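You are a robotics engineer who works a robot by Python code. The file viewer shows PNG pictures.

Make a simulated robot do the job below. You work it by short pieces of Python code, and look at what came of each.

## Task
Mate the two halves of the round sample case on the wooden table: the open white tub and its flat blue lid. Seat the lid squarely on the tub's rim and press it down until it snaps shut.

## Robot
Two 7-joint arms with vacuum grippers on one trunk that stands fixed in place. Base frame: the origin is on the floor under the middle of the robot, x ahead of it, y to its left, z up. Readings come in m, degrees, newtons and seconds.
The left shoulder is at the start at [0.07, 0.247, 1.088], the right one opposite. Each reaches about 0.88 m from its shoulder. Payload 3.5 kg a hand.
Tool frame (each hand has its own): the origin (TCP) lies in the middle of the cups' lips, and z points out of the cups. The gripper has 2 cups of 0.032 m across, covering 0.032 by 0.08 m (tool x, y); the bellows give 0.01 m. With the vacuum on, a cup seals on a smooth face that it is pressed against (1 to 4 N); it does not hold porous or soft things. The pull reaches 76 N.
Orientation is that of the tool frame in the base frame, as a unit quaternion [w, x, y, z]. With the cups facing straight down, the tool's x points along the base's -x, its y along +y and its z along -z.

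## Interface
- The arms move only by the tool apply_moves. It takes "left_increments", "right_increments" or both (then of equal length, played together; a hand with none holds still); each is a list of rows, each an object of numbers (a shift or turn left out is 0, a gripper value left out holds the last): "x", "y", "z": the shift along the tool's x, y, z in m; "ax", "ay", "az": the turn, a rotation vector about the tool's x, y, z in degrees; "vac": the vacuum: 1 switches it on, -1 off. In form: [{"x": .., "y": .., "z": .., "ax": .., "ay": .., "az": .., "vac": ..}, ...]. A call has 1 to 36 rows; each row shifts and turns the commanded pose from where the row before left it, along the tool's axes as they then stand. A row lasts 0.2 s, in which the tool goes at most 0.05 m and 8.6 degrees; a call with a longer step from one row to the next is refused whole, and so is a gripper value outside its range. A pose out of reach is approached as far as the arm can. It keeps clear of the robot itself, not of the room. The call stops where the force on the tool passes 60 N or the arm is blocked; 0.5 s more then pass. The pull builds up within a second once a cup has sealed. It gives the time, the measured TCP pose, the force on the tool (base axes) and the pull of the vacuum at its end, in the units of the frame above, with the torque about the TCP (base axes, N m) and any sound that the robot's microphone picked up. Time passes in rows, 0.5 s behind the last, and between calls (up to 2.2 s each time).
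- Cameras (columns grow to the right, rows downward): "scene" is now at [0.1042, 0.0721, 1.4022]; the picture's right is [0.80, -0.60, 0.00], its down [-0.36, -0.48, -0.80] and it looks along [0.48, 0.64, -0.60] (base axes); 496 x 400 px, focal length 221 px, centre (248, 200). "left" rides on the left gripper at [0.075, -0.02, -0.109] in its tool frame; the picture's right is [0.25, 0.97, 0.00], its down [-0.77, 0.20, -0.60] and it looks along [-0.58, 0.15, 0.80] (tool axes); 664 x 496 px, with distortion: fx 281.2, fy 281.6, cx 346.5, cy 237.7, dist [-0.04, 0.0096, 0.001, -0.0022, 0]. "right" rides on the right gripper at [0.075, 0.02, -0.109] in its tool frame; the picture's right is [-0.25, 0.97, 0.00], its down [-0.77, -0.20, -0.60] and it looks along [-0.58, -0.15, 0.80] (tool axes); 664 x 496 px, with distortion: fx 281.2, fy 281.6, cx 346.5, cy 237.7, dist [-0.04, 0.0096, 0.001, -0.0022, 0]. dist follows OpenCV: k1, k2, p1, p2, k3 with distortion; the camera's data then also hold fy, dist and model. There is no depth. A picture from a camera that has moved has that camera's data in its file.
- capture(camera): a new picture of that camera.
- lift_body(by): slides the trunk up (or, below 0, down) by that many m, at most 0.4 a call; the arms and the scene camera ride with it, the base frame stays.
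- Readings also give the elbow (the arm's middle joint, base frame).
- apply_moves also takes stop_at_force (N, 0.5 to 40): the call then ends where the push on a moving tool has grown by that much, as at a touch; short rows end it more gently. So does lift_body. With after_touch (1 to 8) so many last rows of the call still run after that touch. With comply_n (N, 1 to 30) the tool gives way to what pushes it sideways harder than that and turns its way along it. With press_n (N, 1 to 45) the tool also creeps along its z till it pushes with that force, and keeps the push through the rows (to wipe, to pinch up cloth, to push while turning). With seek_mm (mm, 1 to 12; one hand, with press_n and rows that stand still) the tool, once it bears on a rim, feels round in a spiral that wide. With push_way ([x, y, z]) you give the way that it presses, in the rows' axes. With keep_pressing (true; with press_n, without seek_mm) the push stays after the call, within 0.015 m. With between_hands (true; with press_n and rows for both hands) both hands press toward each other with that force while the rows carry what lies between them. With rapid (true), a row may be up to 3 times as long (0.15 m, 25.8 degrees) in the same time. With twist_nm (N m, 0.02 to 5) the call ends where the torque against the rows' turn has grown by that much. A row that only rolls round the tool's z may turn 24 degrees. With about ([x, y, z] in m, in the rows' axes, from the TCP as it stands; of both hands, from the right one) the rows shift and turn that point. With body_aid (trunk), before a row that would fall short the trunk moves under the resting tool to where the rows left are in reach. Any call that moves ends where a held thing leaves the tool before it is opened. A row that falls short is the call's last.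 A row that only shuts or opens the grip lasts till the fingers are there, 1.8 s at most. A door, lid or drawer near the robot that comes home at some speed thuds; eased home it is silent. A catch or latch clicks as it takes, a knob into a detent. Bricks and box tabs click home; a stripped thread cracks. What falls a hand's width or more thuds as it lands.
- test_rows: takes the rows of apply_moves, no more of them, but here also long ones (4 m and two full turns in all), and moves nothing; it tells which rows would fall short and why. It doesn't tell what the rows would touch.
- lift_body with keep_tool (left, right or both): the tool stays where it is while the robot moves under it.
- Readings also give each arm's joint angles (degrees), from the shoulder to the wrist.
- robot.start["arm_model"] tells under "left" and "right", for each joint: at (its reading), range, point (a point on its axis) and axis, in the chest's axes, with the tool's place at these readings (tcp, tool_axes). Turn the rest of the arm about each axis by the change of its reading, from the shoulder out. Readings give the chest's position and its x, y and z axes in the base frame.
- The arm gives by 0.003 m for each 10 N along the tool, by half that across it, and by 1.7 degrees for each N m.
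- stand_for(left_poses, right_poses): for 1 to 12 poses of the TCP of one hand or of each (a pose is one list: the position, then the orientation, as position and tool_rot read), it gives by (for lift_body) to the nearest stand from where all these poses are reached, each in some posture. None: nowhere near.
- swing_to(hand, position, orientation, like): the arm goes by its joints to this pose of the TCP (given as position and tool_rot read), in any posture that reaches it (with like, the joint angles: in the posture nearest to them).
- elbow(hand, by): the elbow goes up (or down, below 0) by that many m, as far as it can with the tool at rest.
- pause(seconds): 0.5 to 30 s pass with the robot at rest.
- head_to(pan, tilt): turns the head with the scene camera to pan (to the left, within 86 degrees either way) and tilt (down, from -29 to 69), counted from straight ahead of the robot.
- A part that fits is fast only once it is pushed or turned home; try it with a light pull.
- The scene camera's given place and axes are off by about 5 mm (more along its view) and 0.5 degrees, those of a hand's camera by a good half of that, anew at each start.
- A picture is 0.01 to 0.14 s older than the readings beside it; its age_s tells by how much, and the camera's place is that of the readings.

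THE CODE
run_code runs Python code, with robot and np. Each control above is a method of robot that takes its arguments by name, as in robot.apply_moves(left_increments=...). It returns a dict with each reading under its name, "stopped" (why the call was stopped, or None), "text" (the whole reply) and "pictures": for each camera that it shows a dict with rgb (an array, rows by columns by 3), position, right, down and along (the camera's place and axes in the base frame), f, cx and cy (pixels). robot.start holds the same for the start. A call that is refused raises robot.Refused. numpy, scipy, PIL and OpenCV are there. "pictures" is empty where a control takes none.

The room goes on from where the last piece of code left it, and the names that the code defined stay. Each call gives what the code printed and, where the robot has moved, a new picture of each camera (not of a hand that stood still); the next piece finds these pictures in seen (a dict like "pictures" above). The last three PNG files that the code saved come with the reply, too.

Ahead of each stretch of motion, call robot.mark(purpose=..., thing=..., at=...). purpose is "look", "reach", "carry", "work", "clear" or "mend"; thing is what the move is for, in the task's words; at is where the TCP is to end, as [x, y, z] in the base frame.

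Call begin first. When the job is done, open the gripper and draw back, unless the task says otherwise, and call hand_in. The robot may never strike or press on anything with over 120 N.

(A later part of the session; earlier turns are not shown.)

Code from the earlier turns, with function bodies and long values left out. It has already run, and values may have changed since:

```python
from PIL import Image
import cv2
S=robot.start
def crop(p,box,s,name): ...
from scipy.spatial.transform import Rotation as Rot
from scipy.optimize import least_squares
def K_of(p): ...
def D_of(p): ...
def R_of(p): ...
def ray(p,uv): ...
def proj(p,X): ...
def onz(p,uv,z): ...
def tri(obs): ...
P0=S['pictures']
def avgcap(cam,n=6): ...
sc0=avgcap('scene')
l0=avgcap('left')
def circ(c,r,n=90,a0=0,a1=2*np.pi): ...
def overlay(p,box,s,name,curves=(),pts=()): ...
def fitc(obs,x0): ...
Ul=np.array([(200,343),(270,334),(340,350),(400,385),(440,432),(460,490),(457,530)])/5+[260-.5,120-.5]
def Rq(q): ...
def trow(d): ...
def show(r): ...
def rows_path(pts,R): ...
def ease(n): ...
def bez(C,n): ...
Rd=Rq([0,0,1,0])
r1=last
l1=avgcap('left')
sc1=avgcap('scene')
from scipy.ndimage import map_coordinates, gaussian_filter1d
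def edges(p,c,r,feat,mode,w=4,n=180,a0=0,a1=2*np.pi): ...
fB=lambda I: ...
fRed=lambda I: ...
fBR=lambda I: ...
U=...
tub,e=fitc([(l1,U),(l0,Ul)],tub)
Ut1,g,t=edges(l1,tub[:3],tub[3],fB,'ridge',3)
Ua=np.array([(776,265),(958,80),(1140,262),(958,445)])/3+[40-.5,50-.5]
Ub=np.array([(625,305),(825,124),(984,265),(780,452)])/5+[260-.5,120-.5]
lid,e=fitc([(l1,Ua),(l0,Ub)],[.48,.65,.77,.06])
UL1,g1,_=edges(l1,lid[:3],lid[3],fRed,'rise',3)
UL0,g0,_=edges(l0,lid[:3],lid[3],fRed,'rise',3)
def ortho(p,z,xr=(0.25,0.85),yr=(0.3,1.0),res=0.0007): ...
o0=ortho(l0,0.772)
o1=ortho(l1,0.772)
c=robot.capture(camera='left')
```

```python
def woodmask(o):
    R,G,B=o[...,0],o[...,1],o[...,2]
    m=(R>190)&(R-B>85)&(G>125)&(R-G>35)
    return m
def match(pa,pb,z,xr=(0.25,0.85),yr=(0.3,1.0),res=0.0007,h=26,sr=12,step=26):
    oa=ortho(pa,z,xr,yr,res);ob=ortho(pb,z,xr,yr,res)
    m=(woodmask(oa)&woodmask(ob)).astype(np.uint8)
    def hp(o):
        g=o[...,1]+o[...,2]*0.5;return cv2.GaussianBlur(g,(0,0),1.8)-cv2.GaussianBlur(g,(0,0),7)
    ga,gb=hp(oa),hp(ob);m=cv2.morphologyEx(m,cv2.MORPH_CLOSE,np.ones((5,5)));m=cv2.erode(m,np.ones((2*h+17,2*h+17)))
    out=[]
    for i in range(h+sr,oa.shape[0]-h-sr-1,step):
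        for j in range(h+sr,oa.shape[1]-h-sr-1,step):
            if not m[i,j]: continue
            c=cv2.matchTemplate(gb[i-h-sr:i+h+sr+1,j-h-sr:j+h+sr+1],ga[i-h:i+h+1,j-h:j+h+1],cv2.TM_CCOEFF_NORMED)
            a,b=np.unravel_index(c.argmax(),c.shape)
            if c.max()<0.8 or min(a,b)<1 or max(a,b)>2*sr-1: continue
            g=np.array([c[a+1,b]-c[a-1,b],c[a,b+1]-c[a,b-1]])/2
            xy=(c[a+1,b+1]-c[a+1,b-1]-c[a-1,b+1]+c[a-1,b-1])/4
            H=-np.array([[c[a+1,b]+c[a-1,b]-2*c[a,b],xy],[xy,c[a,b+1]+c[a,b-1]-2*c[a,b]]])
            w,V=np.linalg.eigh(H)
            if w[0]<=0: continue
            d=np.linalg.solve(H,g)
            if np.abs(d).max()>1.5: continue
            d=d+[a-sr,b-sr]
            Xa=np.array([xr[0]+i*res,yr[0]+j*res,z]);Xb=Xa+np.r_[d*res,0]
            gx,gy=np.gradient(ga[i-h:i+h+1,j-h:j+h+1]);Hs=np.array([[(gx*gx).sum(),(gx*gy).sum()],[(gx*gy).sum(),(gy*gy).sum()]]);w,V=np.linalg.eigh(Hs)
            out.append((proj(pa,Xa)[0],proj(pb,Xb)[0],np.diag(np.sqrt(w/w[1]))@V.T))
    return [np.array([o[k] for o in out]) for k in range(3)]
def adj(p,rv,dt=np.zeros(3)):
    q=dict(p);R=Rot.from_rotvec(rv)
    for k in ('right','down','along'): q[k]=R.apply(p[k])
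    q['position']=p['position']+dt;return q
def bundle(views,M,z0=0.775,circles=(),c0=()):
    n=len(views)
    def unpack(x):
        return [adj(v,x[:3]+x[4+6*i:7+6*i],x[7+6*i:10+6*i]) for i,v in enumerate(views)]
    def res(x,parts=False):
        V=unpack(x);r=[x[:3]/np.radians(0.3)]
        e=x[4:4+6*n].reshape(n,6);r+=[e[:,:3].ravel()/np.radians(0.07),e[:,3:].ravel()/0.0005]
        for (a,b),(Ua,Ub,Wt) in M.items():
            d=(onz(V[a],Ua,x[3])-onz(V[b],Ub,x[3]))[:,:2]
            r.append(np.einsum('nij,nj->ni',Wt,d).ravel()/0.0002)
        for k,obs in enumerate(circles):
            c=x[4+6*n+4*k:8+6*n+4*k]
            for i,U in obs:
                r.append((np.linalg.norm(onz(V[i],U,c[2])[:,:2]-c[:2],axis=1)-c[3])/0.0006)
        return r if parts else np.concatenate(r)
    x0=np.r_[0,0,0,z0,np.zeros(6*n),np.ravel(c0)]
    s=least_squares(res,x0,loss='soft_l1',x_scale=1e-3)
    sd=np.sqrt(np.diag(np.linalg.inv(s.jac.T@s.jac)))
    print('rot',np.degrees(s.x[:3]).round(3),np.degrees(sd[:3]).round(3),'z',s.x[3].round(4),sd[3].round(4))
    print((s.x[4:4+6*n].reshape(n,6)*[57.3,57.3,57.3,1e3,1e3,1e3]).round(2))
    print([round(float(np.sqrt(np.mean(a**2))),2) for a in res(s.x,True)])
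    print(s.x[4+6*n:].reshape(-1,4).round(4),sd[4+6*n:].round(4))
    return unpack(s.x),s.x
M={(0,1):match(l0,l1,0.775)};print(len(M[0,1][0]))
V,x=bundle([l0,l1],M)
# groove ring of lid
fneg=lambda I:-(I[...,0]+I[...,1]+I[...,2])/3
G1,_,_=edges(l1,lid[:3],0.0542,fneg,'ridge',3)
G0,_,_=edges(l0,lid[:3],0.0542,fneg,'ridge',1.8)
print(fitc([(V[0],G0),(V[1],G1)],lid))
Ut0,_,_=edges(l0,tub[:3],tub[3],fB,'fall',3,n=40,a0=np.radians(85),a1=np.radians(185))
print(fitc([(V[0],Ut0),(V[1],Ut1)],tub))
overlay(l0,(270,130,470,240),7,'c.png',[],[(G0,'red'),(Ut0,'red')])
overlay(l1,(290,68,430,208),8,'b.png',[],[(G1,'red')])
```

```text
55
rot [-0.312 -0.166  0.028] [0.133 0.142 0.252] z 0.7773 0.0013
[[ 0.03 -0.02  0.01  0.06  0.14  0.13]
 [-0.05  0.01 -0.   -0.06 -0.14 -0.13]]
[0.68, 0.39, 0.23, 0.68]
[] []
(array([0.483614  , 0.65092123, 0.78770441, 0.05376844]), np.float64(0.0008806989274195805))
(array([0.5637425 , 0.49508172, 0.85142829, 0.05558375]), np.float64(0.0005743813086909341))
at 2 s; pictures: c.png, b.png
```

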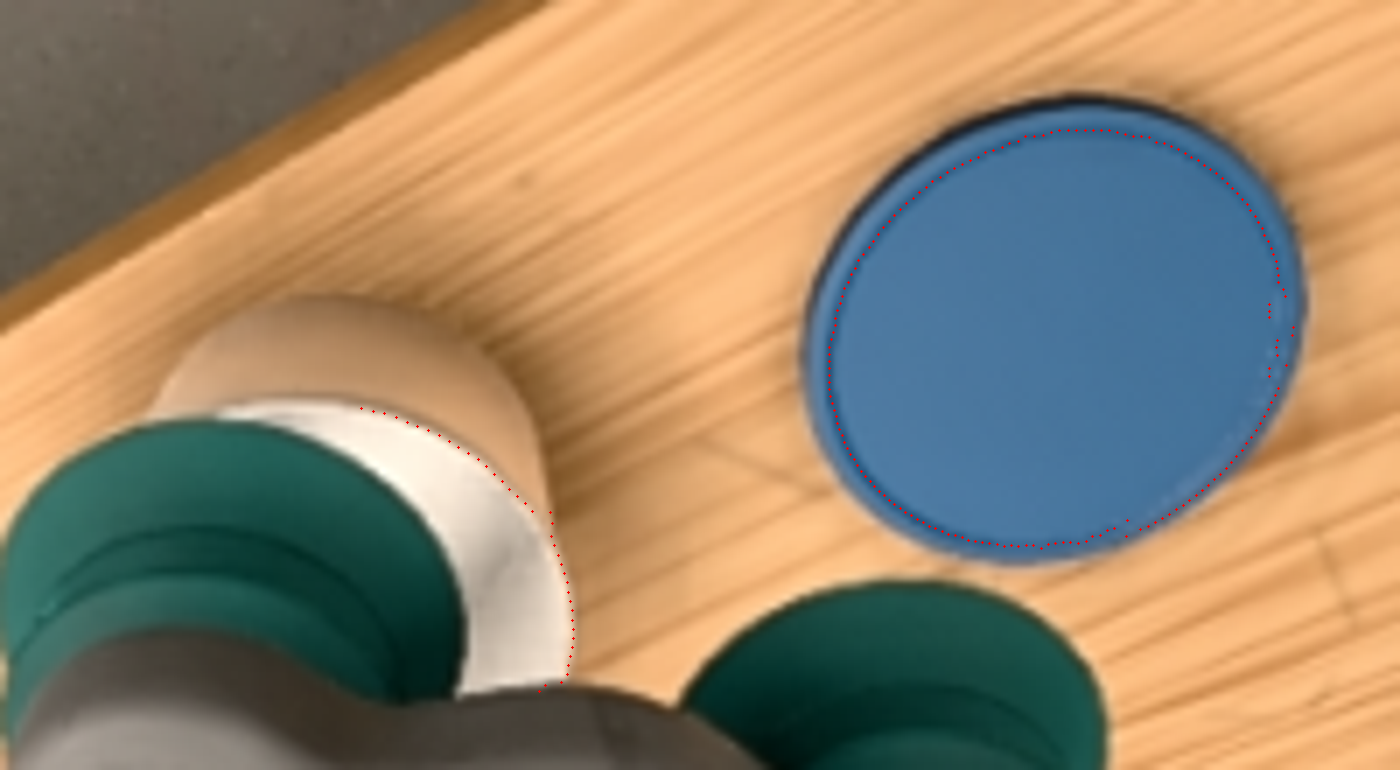

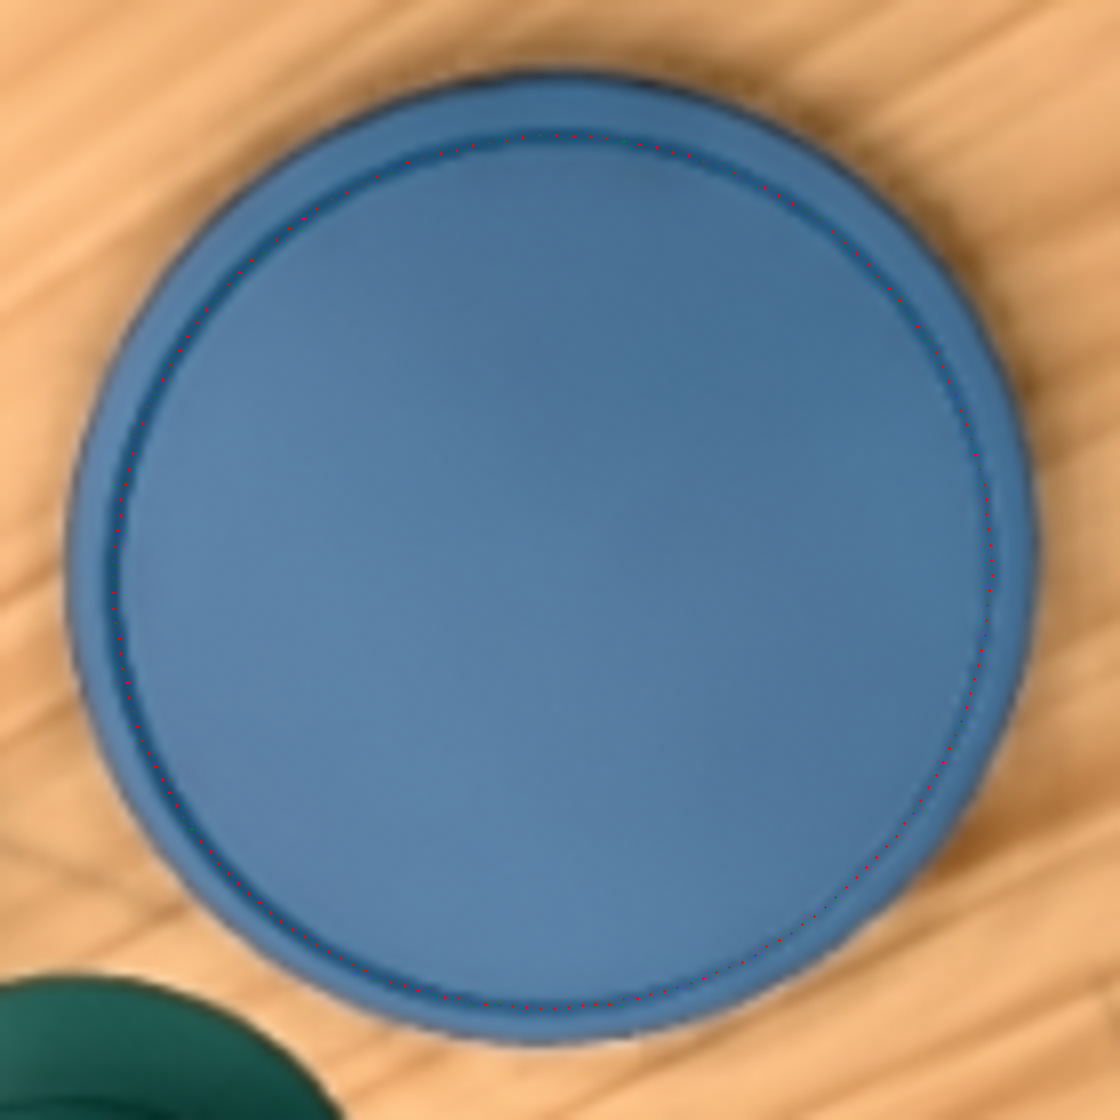

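```python
camoff=np.array([-0.075,-0.020,0.109])
pv=V[1];tcp1=pv['position']-camoff
Ca,_,_=edges(pv,tcp1+[0,-0.024,0],0.016,fRed,'rise',7,n=40,a0=np.radians(110),a1=np.radians(260))
Cb,_,_=edges(pv,tcp1+[0,0.024,0],0.016,fRed,'rise',7,n=40,a0=np.radians(125),a1=np.radians(260))
def rs(d):
    t=tcp1+d
    return np.r_[np.linalg.norm(onz(pv,Ca,t[2])[:,:2]-(t[:2]+[0,-.024]),axis=1)-.016,np.linalg.norm(onz(pv,Cb,t[2])[:,:2]-(t[:2]+[0,.024]),axis=1)-.016]
s=least_squares(rs,np.zeros(3),x_scale=1e-3);print(s.x,np.std(s.fun))
overlay(pv,(255,175,445,295),6,'a.png',[(circ(tcp1+[0,-0.024,0],0.016),'red'),(circ(tcp1+[0,0.024,0],0.016),'red')],[(Ca,'blue'),(Cb,'blue')])
```

```text
[ 0.00312529  0.00177715 -0.00480443] 0.000155942175378664
at 2 s; pictures: a.png
```

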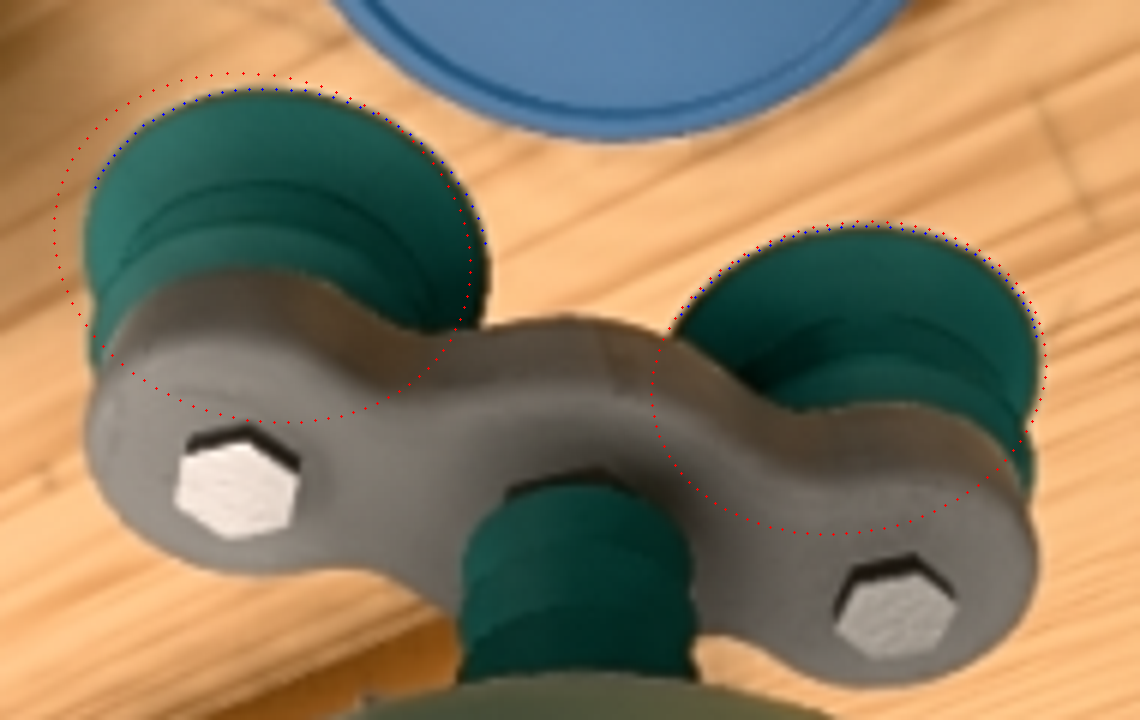

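```python
robot.mark(purpose='reach',thing='blue lid',at=[0.481,0.650,0.788])
p0=np.array([0.4703,0.6378,0.9508]);T=[0.481,0.650,0.808]
last=robot.apply_moves(left_increments=rows_path(bez([p0,[0.481,0.650,0.89],T],6),Rd))
show(last);r2=last
l2=avgcap('left');print(l2['position']-camoff)
pv=adj(l2,x[:3])
overlay(pv,(200,50,500,300),4,'a.png',[(circ([0.4836,0.6509,0.7877],0.0538),'red')])
```

```text
stopped None
clock 3.9
left_position [0.4812, 0.6512, 0.807]
left_tool_rot [0.0, 0.001, 1.0, 0.0]
left_contact_force [0.2, -0.1, -0.1]
left_moment [-0.02, 0.02, -0.03]
left_pull 0.1
left_joint angles [113.5, 27.5, -48.9, 70.8, -44.3, -35.3, -15.3]
chest position [-0.0004, 0.0, 1.0875]
[0.4806 0.652  0.8063]
at 4 s; pictures: scene, left, a.png
```

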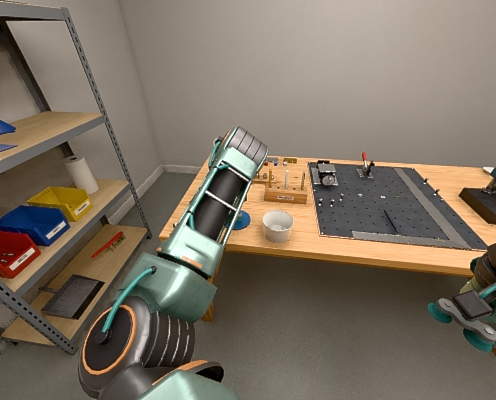

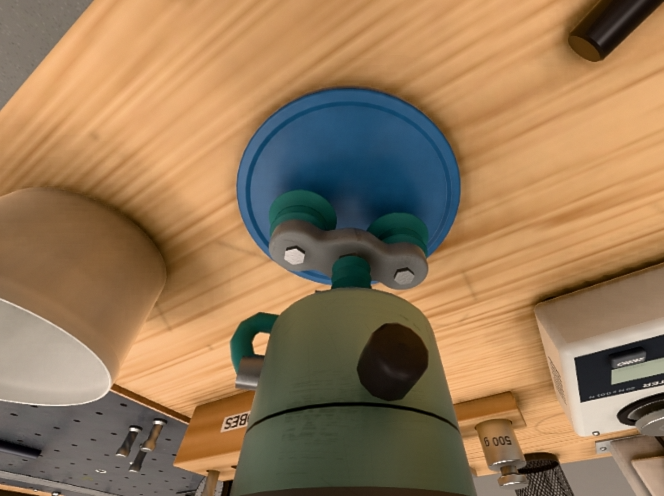

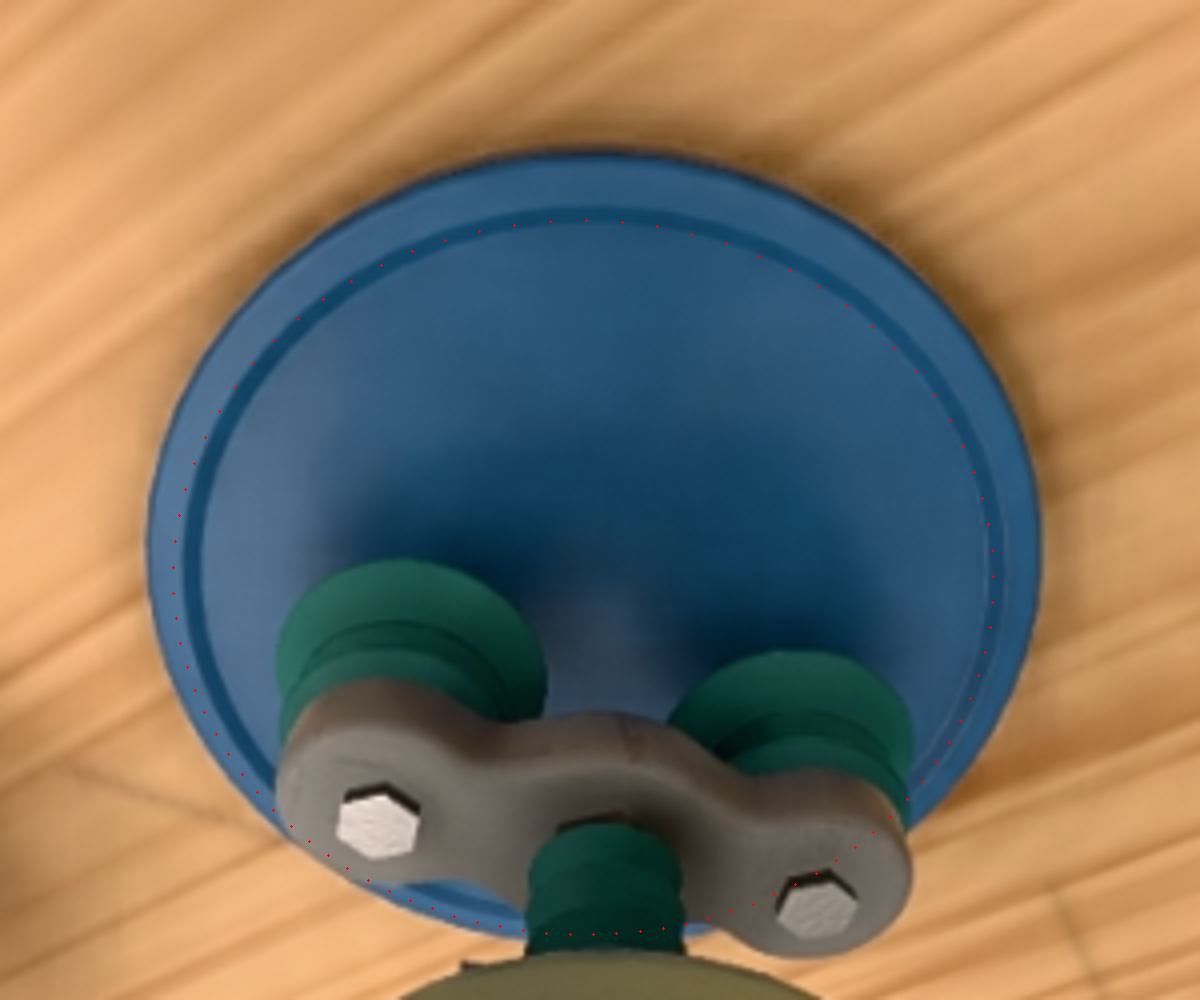

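```python
M[1,2]=match(l1,l2,0.777,xr=(0.33,0.72),yr=(0.42,0.92),step=20);M[0,2]=match(l0,l2,0.777,xr=(0.33,0.72),yr=(0.42,0.92))
print(len(M[1,2][0]),len(M[0,2][0]))
fneg2=lambda I:cv2.GaussianBlur(-(I[...,0]+I[...,1]+I[...,2])/3,(0,0),1.6)
G2,_,_=edges(pv,[0.4836,0.6519,0.7877],0.0538,fneg2,'ridge',5,n=120,a0=np.radians(75),a1=np.radians(305))
Ut2,g,t=edges(pv,[0.5637,0.4951,0.8514],0.0556,fB,'ridge',9,n=240)
k=(Ut2[:,0]>4)&(Ut2[:,0]<200)&(Ut2[:,1]>280)&(Ut2[:,1]<420);Ut2=Ut2[k]
overlay(l2,(0,70,480,420),3,'a.png',[],[(G2,'red'),(Ut2,'blue')])
V,x=bundle([l0,l1,l2],M,0.777,[[(0,G0[::4]),(1,G1[::3]),(2,G2[::2])],[(0,Ut0[::4]),(1,Ut1[::2]),(2,Ut2)]],[[0.4836,0.6519,0.7877,0.0538],[0.5637,0.4951,0.8514,0.0556]])
pv=V[1];tcp1=pv['position']-camoff
s=least_squares(rs,np.zeros(3),x_scale=1e-3);print(s.x,np.std(s.fun), V[2]['position']-camoff+s.x)
```

```text
18 9
rot [-0.294 -0.109 -0.025] [0.075 0.078 0.226] z 0.7762 0.0009
[[ 0.06  0.03  0.01  0.12  0.05  0.16]
 [-0.03  0.01 -0.04 -0.44  0.36 -0.76]
 [-0.04 -0.05  0.02  0.24 -0.46  0.32]]
[0.61, 0.51, 0.76, 0.68, 0.39, 0.77, 2.15, 0.31, 1.55, 3.09, 0.27, 0.3]
[[0.4838 0.6518 0.7845 0.054 ]
 [0.5647 0.4944 0.8484 0.0561]] [0.0006 0.0007 0.0009 0.0002 0.0008 0.0009 0.0007 0.0002]
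[ 0.00303524  0.00174061 -0.00481296] 0.0001287962923011122 [0.48387372 0.65327725 0.80180431]
at 4 s; pictures: a.png
```

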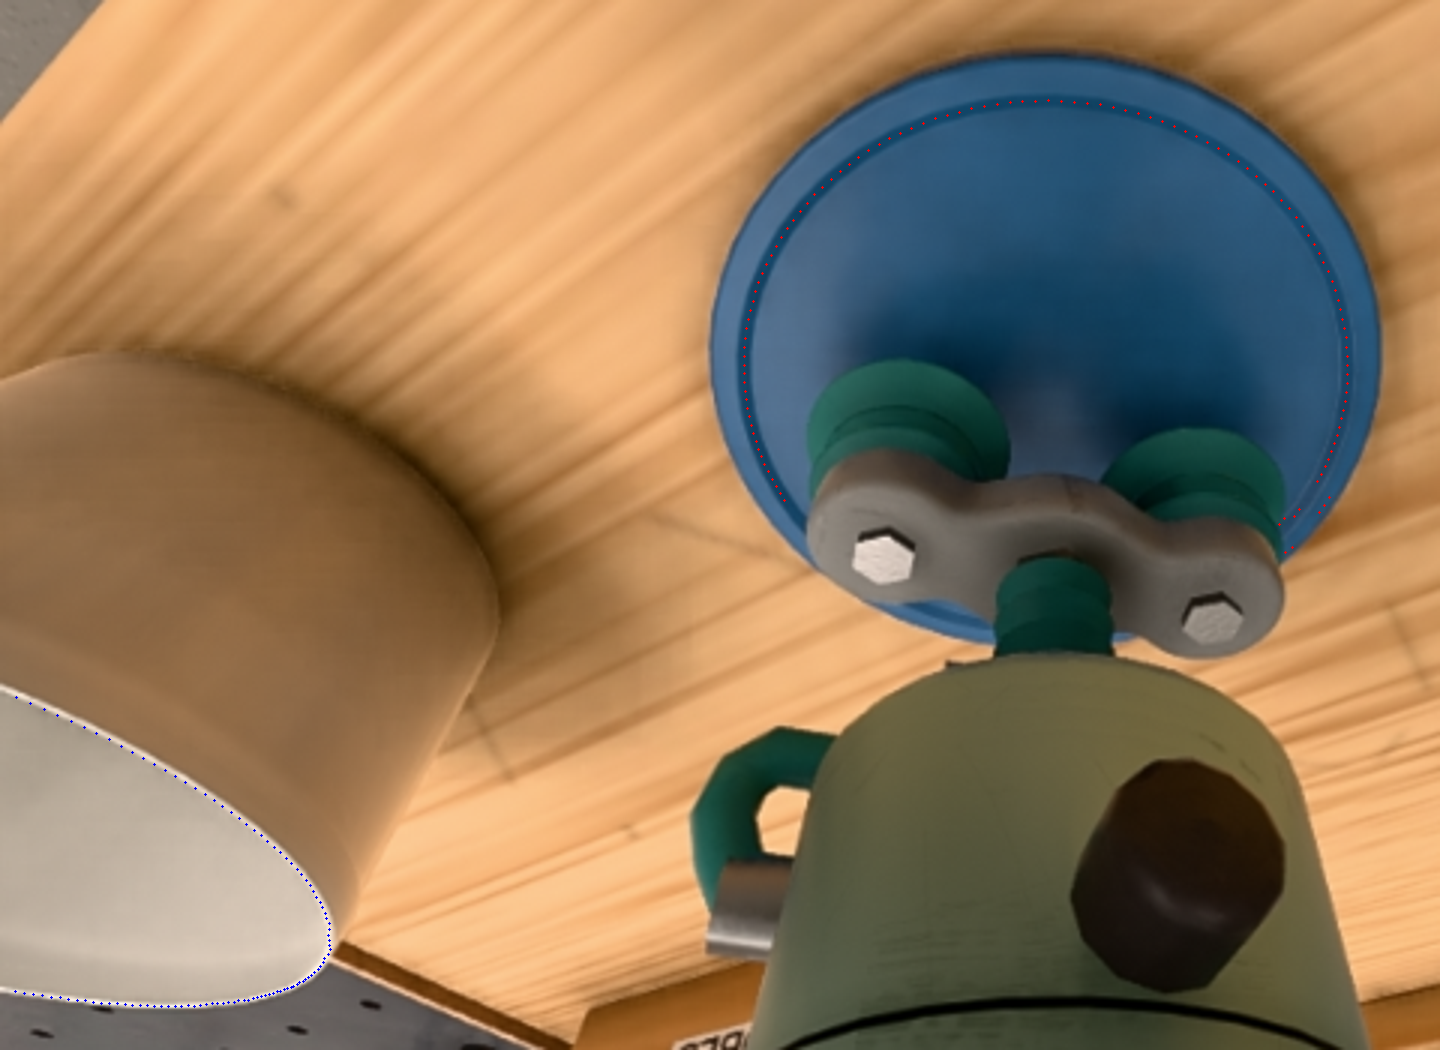

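```python
cupoff=s.x.copy();lidc=x[-8:-4].copy();tubc=x[-4:].copy()
robot.mark(purpose='reach',thing='blue lid',at=[0.481,0.650,0.785])
rows=[dict(y=-0.0007,z=0.0048),dict(y=-0.0006,z=0.0048),dict(z=0.004,vac=1)]+[dict(z=0.0025)]*7
last=robot.apply_moves(left_increments=rows,stop_at_force=4)
print(last['text']);r3=last
l3=avgcap('left');print(l3['position']-camoff)
```

```text
clock: 5.7
left_position: [0.4796, 0.6492, 0.7902]
left_tool_rot: [0.0, 0.001, 1.0, 0.0]
left_contact_force: [0.3, 0.7, 1.5]
left_moment: [0.0, 0.01, -0.05]
left_pull: 75.9
left_joint angles: [111.6, 27.7, -47.7, 70.7, -43.6, -33.8, -15.4]
left_elbow: [0.3632, 0.4321, 1.1819]
right_position: [0.4586, 0.0043, 1.0371]
right_tool_rot: [0.0, 0.0, 1.0, 0.0]
right_contact_force: [-1.4, 0.5, -0.5]
right_moment: [-0.08, -0.01, -0.02]
right_pull: 0.1
right_joint angles: [154.0, -6.4, 41.3, 101.5, 20.7, -52.9, 23.3]
right_elbow: [0.2483, -0.1873, 1.3937]
left joints allow a turn about the tool's z of: [180.0, -260.0]
trunk travel left (down, up): [-0.583, 0.257]
chest position: [-0.0006, -0.0007, 1.0872]
chest axes: [[1.0, 0.0, 0.0002], [0.0, 1.0, 0.0005], [-0.0002, -0.0005, 1.0]]
head pan, tilt: [53.0, 36.7]
stopped in row 7 (left hand): the force on the tool changed by as much as was asked; the commanded pose now lies on the row's line, as far along as the tool got
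[0.4816 0.6478 0.7904]
at 6 s; pictures: scene, left
```

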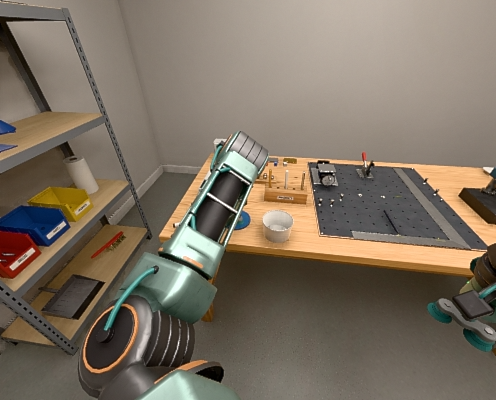

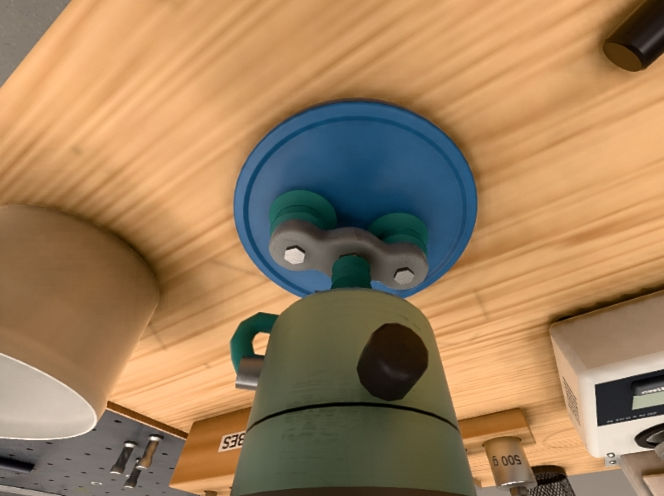

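```python
tgt=tubc[:3]-cupoff;print(tgt)
robot.mark(purpose='carry',thing='blue lid',at=[float(tgt[0]),float(tgt[1]),0.857])
p0=np.array([0.4806,0.6492,0.7902]);T=[0.500,0.612,0.90]
last=robot.apply_moves(left_increments=rows_path(bez([p0,[0.4806,0.6492,0.85],[0.485,0.641,0.89],T],7),Rd))
show(last);r4=last
l4=avgcap('left');print(l4['position']-camoff);sc4=avgcap('scene')
crop(l4,(20,70,500,330),3,'a.png')
```

```text
[0.56170422 0.49260958 0.85324654]
stopped None
clock 7.6
left_position [0.4995, 0.6122, 0.8997]
left_tool_rot [0.0, 0.0, 1.0, 0.0]
left_contact_force [-0.7, 0.4, -0.3]
left_moment [0.01, 0.02, 0.01]
left_pull 75.2
left_joint angles [124.9, 19.7, -52.2, 77.3, -45.6, -42.1, -12.7]
chest position [-0.0004, -0.0004, 1.0873]
[0.5007 0.6107 0.9003]
at 8 s; pictures: scene, left, a.png
```

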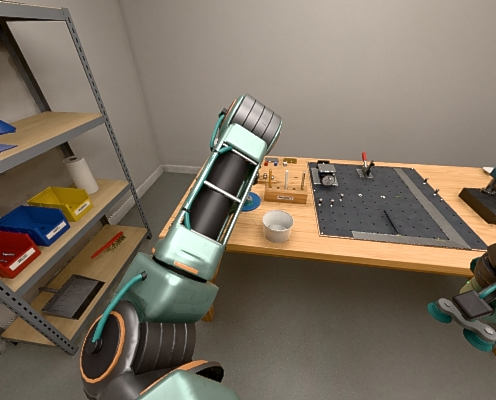

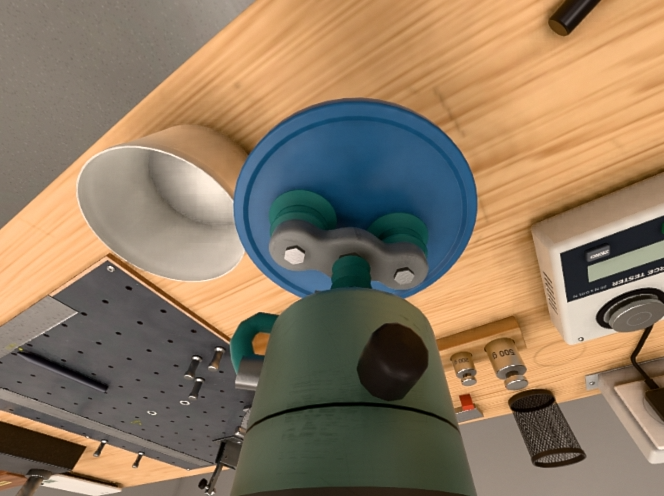

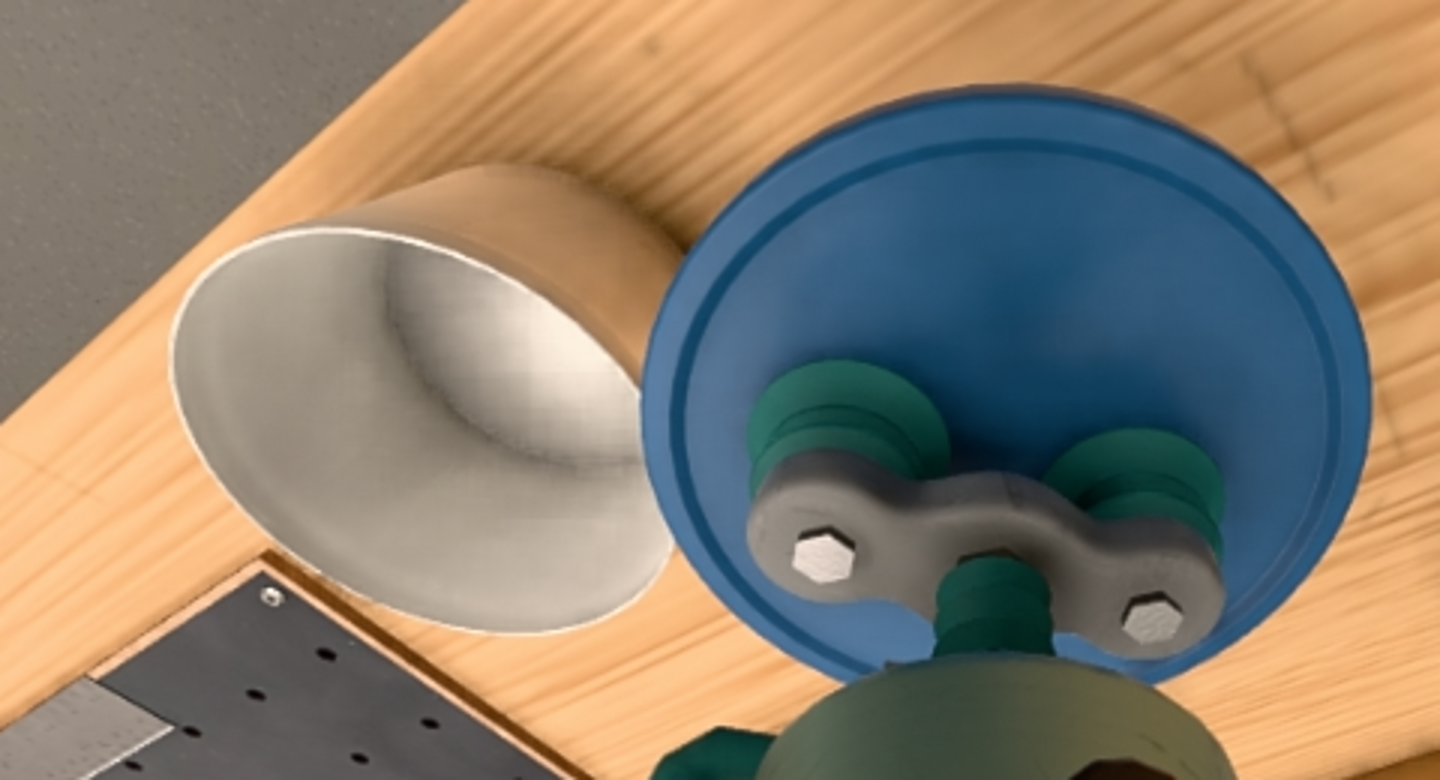

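```python
rv=x[:3].copy()
def lid_in_hand(l):
    pv=adj(l,rv);c=pv['position']-camoff+cupoff
    G,_,_=edges(pv,c,0.054,fneg2,'ridge',5,n=120,a0=np.radians(85),a1=np.radians(305))
    return G
G3=lid_in_hand(l3);G4=lid_in_hand(l4)
Ut4,g,t=edges(adj(l4,rv),tubc[:3],tubc[3],fB,'ridge',4,n=180);Ut4=Ut4[(Ut4[:,0]<229)|(Ut4[:,1]>258)]
Ut3,g,t=edges(adj(l3,rv),tubc[:3],tubc[3],fB,'ridge',9,n=240);Ut3=Ut3[(Ut3[:,0]>4)&(Ut3[:,0]<200)&(Ut3[:,1]>340)&(Ut3[:,1]<460)]
views=[l0,l1,l2,l3,l4]
for a,b in ((0,4),(1,4),(2,4),(2,3),(3,4),(1,3)):
    M[a,b]=match(adj(views[a],rv),adj(views[b],rv),0.7762,xr=(0.33,0.72),yr=(0.36,0.92),step=20,h=22);print(a,b,len(M[a,b][0]))
M={k:v for k,v in M.items() if len(v[0])}
import inspect
def bundle(views,M,z0=0.775,circles=(),c0=(),sp=0.0008):
    n=len(views)
    def unpack(x):
        return [adj(v,x[:3]+x[4+6*i:7+6*i],x[7+6*i:10+6*i]) for i,v in enumerate(views)]
    def res(x,parts=False):
        V=unpack(x);r=[x[:3]/np.radians(0.3)]
        e=x[4:4+6*n].reshape(n,6);r+=[e[:,:3].ravel()/np.radians(0.08),e[:,3:].ravel()/sp]
        for (a,b),(Ua,Ub,Wt) in M.items():
            d=(onz(V[a],Ua,x[3])-onz(V[b],Ub,x[3]))[:,:2]
            r.append(np.einsum('nij,nj->ni',Wt,d).ravel()/0.0002)
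        for k,obs in enumerate(circles):
            c=x[4+6*n+4*k:8+6*n+4*k]
            for i,U in obs:
                r.append((np.linalg.norm(onz(V[i],U,c[2])[:,:2]-c[:2],axis=1)-c[3])/0.0006)
        return r if parts else np.concatenate(r)
    x0=np.r_[rv,z0,np.zeros(6*n),np.ravel(c0)]
    s=least_squares(res,x0,loss='soft_l1',f_scale=1.5,x_scale=1e-3)
    sd=np.sqrt(np.diag(np.linalg.inv(s.jac.T@s.jac)))
    print('rot',np.degrees(s.x[:3]).round(3),np.degrees(sd[:3]).round(3),'z',s.x[3].round(4),sd[3].round(4))
    print((s.x[4:4+6*n].reshape(n,6)*[57.3,57.3,57.3,1e3,1e3,1e3]).round(2))
    print([round(float(np.sqrt(np.mean(a**2))),2) for a in res(s.x,True)])
    print(s.x[4+6*n:].reshape(-1,4).round(4),sd[4+6*n:].round(4))
    return unpack(s.x),s.x
circs=[[(1,G1[::3]),(2,G2[8::2]),(3,G3[::2])],[(1,Ut1[::2]),(2,Ut2[::2]),(3,Ut3[::2]),(4,Ut4[::2])]]
V,x=bundle(views,M,0.7762,circs,[lidc,tubc])
lidc=x[-8:-4].copy();tubc=x[-4:].copy();rv=x[:3].copy()
def fitfix(pv,G,r):
    s=least_squares(lambda c:np.linalg.norm(onz(pv,G,c[2])[:,:2]-c[:2],axis=1)-r,pv['position']-camoff+cupoff,x_scale=1e-3,loss='soft_l1',f_scale=3e-4);return s.x,np.std(s.fun)
for i,G in ((3,G3),(4,G4)):
    c,e=fitfix(V[i],G,lidc[3]);print(c,e,c-(V[i]['position']-camoff), 'tcp',V[i]['position']-camoff)
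lidoff=c-(V[4]['position']-camoff)
print('delta',tubc[:3]-c,'target',tubc[:3]-lidoff)
Uo,_,_=edges(V[4],c,0.0605,fBR,'fall',5,n=120,a0=np.radians(60),a1=np.radians(330))
print('outer',fitfix(V[4],Uo,0.0604))
q=onz(V[4],Uo,c[2]);s_=least_squares(lambda a:np.linalg.norm(q[:,:2]-a[:2],axis=1)-a[2],[c[0],c[1],.06]);print(s_.x,np.std(s_.fun))
overlay(V[4],(20,70,500,330),3,'a.png',[(circ(tubc[:3],tubc[3]),'red'),(circ(c,lidc[3]),'red')],[(Uo,'yellow')])
```

```text
0 4 60
1 4 38
2 4 18
2 3 40
3 4 26
1 3 34
rot [-0.34  -0.085  0.075] [0.06  0.062 0.227] z 0.7762 0.0008
[[ 0.06  0.    0.    0.57  0.35  0.12]
 [-0.03  0.01 -0.03  0.1   0.43 -0.6 ]
 [ 0.02 -0.04  0.08  0.77 -0.72  0.32]
 [-0.05  0.01 -0.   -0.98 -0.09 -0.13]
 [-0.02  0.01 -0.04 -0.56 -0.04  0.25]]
[0.69, 0.43, 0.61, 0.68, 0.34, 0.75, 1.66, 0.71, 0.38, 0.59, 0.41, 0.45, 0.18, 0.88, 0.31, 0.26, 0.39, 0.36, 0.2]
[[0.4839 0.6516 0.7852 0.0538]
 [0.5659 0.4942 0.8481 0.0563]] [0.0007 0.0006 0.0009 0.0002 0.0009 0.0008 0.0006 0.0002]
[0.48391654 0.65147217 0.78532662] 0.00015207625425181035 [ 0.00329497  0.0037591  -0.00494432] tcp [0.48062157 0.64771307 0.79027094]
[0.50332487 0.61431677 0.89610629] 0.0009232165275732939 [ 0.00318538  0.00366023 -0.00444056] tcp [0.50013949 0.61065654 0.90054685]
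delta [ 0.06257757 -0.12008026 -0.0480021 ] target [0.56271706 0.49057628 0.85254475]
outer (array([0.50423144, 0.61506739, 0.89349235]), np.float64(0.00034268638553260696))
[0.50229857 0.61447098 0.0590605 ] 0.00032338042167404834
at 8 s; pictures: a.png
```

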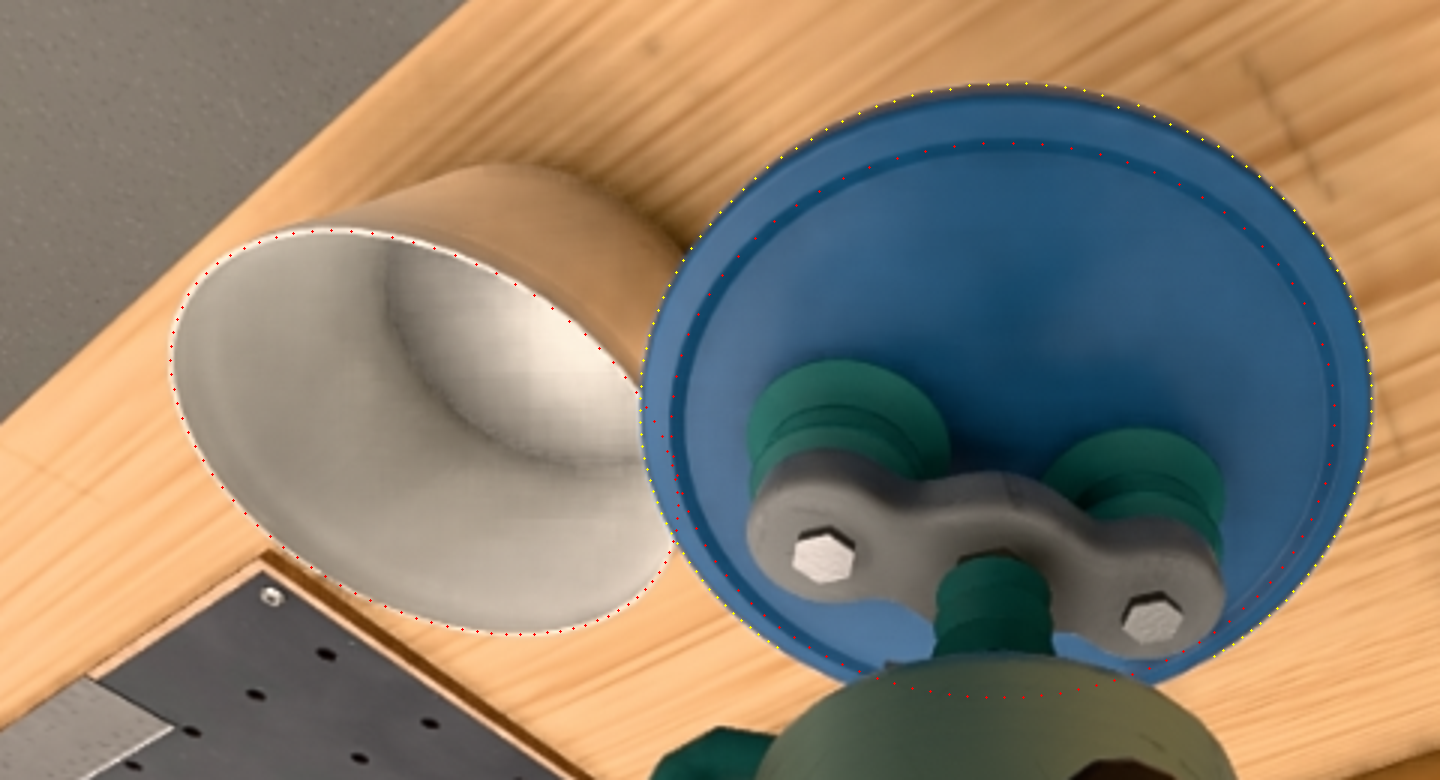

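```python
p0=V[4]['position']-camoff;T=np.r_[(tubc[:3]-lidoff)[:2],0.870]
robot.mark(purpose='carry',thing='blue lid',at=[float(T[0]),float(T[1]),0.857])
last=robot.apply_moves(left_increments=rows_path(bez([p0,[0.54,0.534,0.903],[T[0],T[1],0.90],T],7),Rd))
show(last);r5=last
l5=avgcap('left');print(l5['position']-camoff);sc5=avgcap('scene')
views=[l0,l1,l2,l3,l4,l5]
for a,b in ((0,5),(1,5),(2,5),(4,5)):
    M[a,b]=match(adj(views[a],rv),adj(views[b],rv),0.7762,xr=(0.33,0.75),yr=(0.33,0.92),step=16,h=20);print(a,b,len(M[a,b][0]))
M={k:v for k,v in M.items() if len(v[0])}
V,x=bundle(views,M,0.7762,circs,[lidc,tubc])
lidc=x[-8:-4].copy();tubc=x[-4:].copy();rv=x[:3].copy()
def lid_in_hand(pv):
    c=pv['position']-camoff+lidoff
    G,_,_=edges(pv,c,lidc[3],fneg2,'ridge',4,n=120,a0=np.radians(90),a1=np.radians(305))
    return fitfix(pv,G,lidc[3])
c,e=lid_in_hand(V[5]);print(c,e,c-(V[5]['position']-camoff),'delta',tubc[:3]-c)
crop(sc5,(235,175,325,255),10,'b.png')
overlay(V[5],(200,40,520,320),4,'a.png',[(circ(tubc[:3],tubc[3]),'red'),(circ(c,lidc[3]),'yellow')])
```

```text
stopped None
clock 9.5
left_position [0.5606, 0.4921, 0.8677]
left_tool_rot [-0.001, 0.0, 1.0, 0.0]
left_contact_force [0.7, -0.9, 0.2]
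left_moment [0.0, 0.03, 0.0]
left_pull 75.8
left_joint angles [122.0, 7.7, -42.2, 82.3, -40.8, -37.7, -3.0]
chest position [-0.0003, -0.0004, 1.0873]
[0.5612 0.491  0.8689]
0 5 75
1 5 14
2 5 9
4 5 35
rot [-0.337 -0.085 -0.049] [0.054 0.056 0.187] z 0.7763 0.0007
[[ 0.07  0.02  0.    0.32  0.29 -0.01]
 [-0.04  0.03 -0.04  0.05  0.25 -0.6 ]
 [ 0.02 -0.03  0.07  0.66 -0.95  0.33]
 [-0.05  0.02 -0.01 -1.11 -0.31 -0.1 ]
 [-0.03  0.01 -0.04 -0.76 -0.25  0.25]
 [ 0.02 -0.07  0.03  0.58  0.98  0.09]]
[0.68, 0.5, 0.68, 0.69, 0.35, 0.78, 1.67, 0.71, 0.38, 0.59, 0.41, 0.45, 1.44, 0.74, 0.73, 0.64, 0.18, 0.88, 0.31, 0.26, 0.39, 0.35, 0.2]
[[0.4838 0.6512 0.7852 0.0537]
 [0.5654 0.4937 0.8481 0.0562]] [0.0006 0.0005 0.0008 0.0002 0.0007 0.0007 0.0006 0.0002]
[0.56517496 0.49601701 0.86344659] 4.18939258162159e-05 [ 0.00339612  0.00404065 -0.0055402 ] delta [ 0.00024342 -0.00234514 -0.01531674]
at 9 s; pictures: scene, left, b.png, a.png
```

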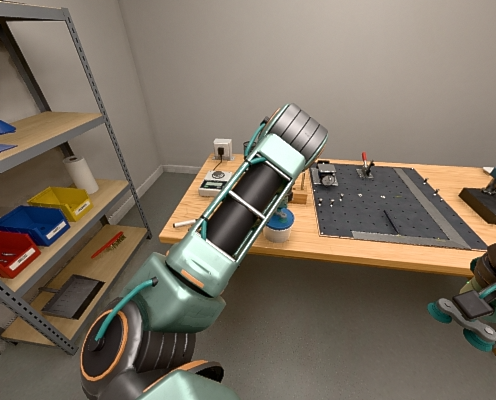

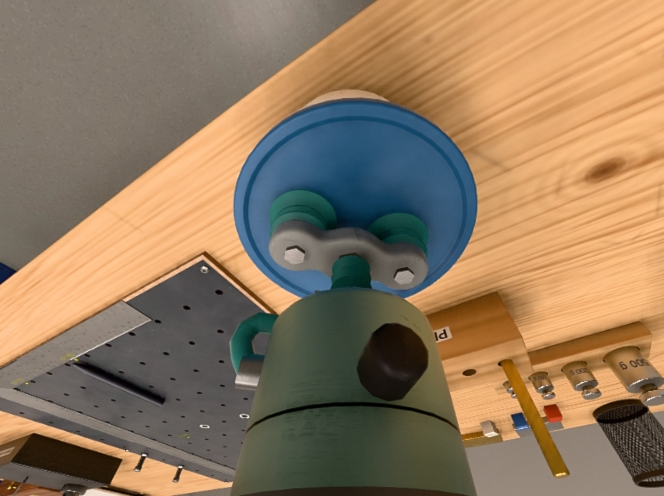

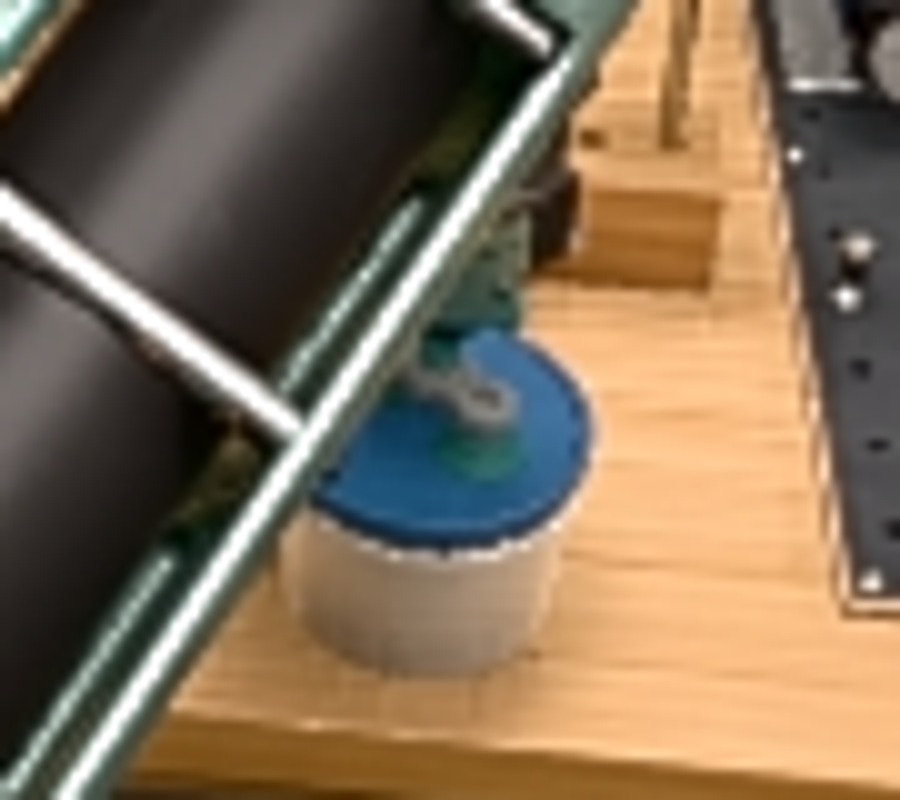

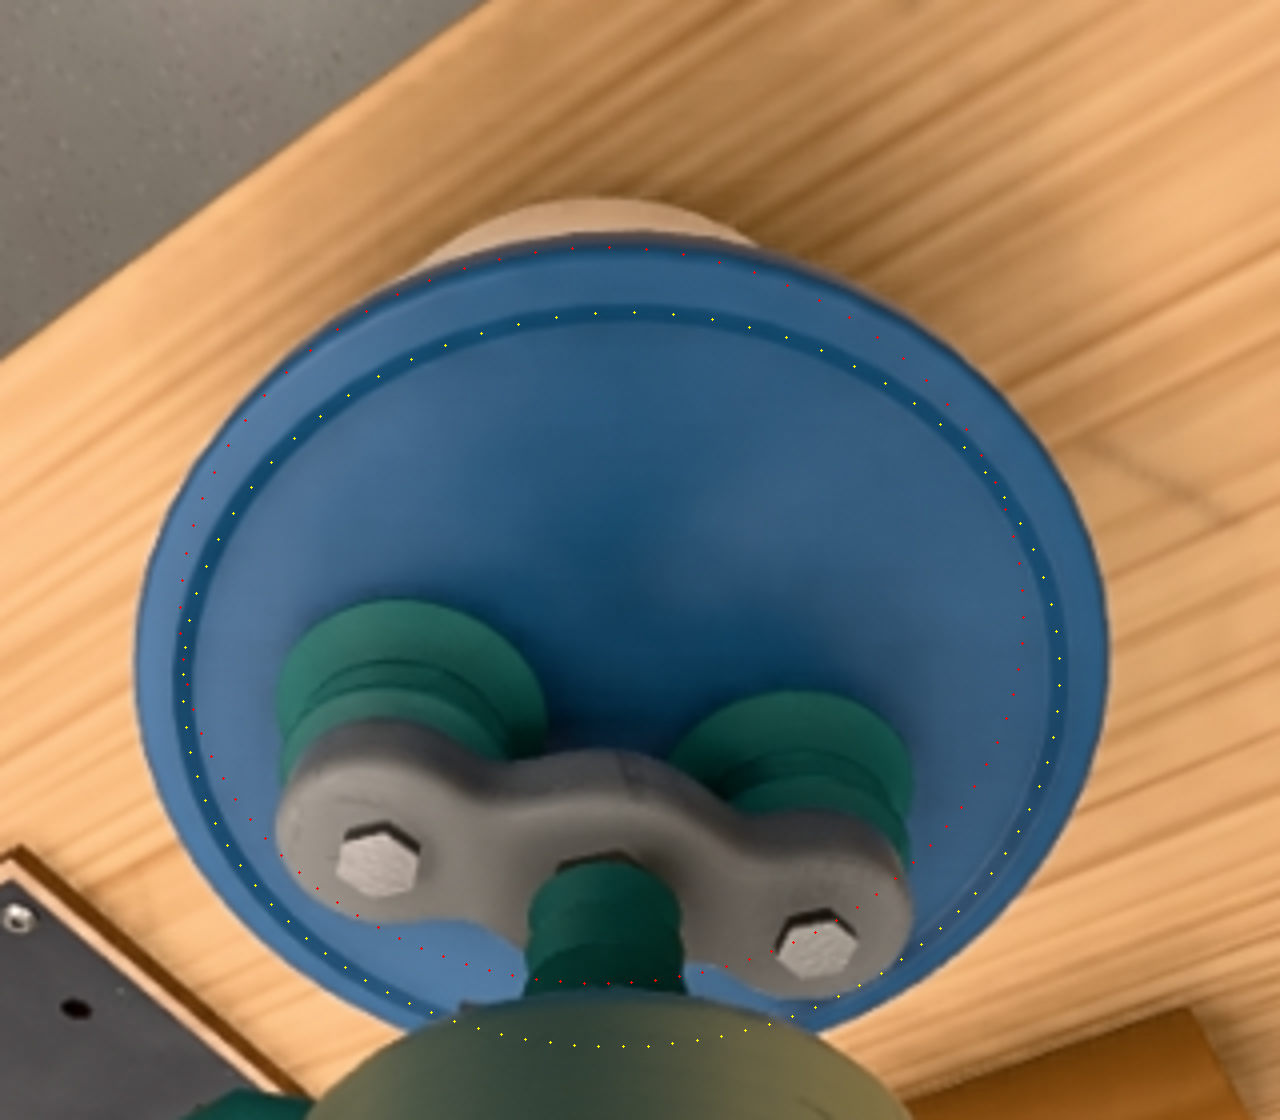

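```python
def locate(l,refs=(0,4,5)):
    pv=adj(l,rv);zt=x[3]
    ms=[(a,match(V[a],pv,zt,xr=(0.33,0.75),yr=(0.33,0.85),step=16,h=20)) for a in refs];ms=[m for m in ms if len(m[1][0])]
    def res(e):
        q=adj(pv,e[:3],e[3:]);r=[e[:3]/np.radians(.08),e[3:]/0.0008]
        for a,(Ua,Ub,Wt) in ms:
            d=(onz(V[a],Ua,zt)-onz(q,Ub,zt))[:,:2];r.append(np.einsum('nij,nj->ni',Wt,d).ravel()/0.0002)
        return np.concatenate(r)
    s=least_squares(res,np.zeros(6),x_scale=1e-3,loss='soft_l1');q=adj(pv,s.x[:3],s.x[3:])
    c,e=lid_in_hand(q);print('tcp',(q['position']-camoff).round(4),'lid off',(c-(q['position']-camoff)).round(4),round(e,5),'tub-lid mm',((tubc[:3]-c)*1e3).round(2))
    return q,c
robot.mark(purpose='carry',thing='blue lid',at=[0.562,0.4897,0.857])
rows=[dict(x=-0.0002,y=-0.0014,z=0.0012),dict(x=-0.0001,y=-0.0009,z=0.0013)]+[dict(z=0.0013)]*11
last=robot.apply_moves(left_increments=rows,stop_at_force=4)
print(last['text']);r6=last
l6=avgcap('left');sc6=avgcap('scene')
q6,c6=locate(l6)
crop(sc6,(235,175,325,255),10,'b.png')
```

```text
clock: 11.8
left_position: [0.562, 0.4884, 0.8608]
left_tool_rot: [0.0, 0.0, 1.0, 0.0]
left_contact_force: [0.7, 0.5, 0.3]
left_moment: [-0.01, -0.01, -0.03]
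left_pull: 75.7
left_joint angles: [121.2, 7.5, -41.7, 82.5, -40.4, -36.8, -3.0]
left_elbow: [0.3842, 0.3154, 1.2502]
right_position: [0.4586, 0.0044, 1.0373]
right_tool_rot: [0.0, 0.0, 1.0, 0.0]
right_contact_force: [0.3, -0.6, 0.4]
right_moment: [-0.02, 0.02, 0.01]
right_pull: 0.0
right_joint angles: [154.0, -6.4, 41.3, 101.5, 20.7, -52.9, 23.3]
right_elbow: [0.2447, -0.1863, 1.3931]
left joints allow a turn about the tool's z of: [190.0, -230.0]
trunk travel left (down, up): [-0.583, 0.257]
chest position: [-0.0006, -0.0006, 1.0873]
chest axes: [[1.0, 0.0, 0.0002], [0.0, 1.0, 0.0004], [-0.0002, -0.0004, 1.0]]
head pan, tilt: [53.0, 36.7]
stopped in row 9 (left hand): the force on the tool changed by as much as was asked; the commanded pose now lies on the row's line, as far along as the tool got
tcp [0.562  0.4888 0.8613] lid off [ 0.0036  0.004  -0.0053] 4e-05 tub-lid mm [-0.14  0.9  -7.84]
at 12 s; pictures: scene, left, b.png
```

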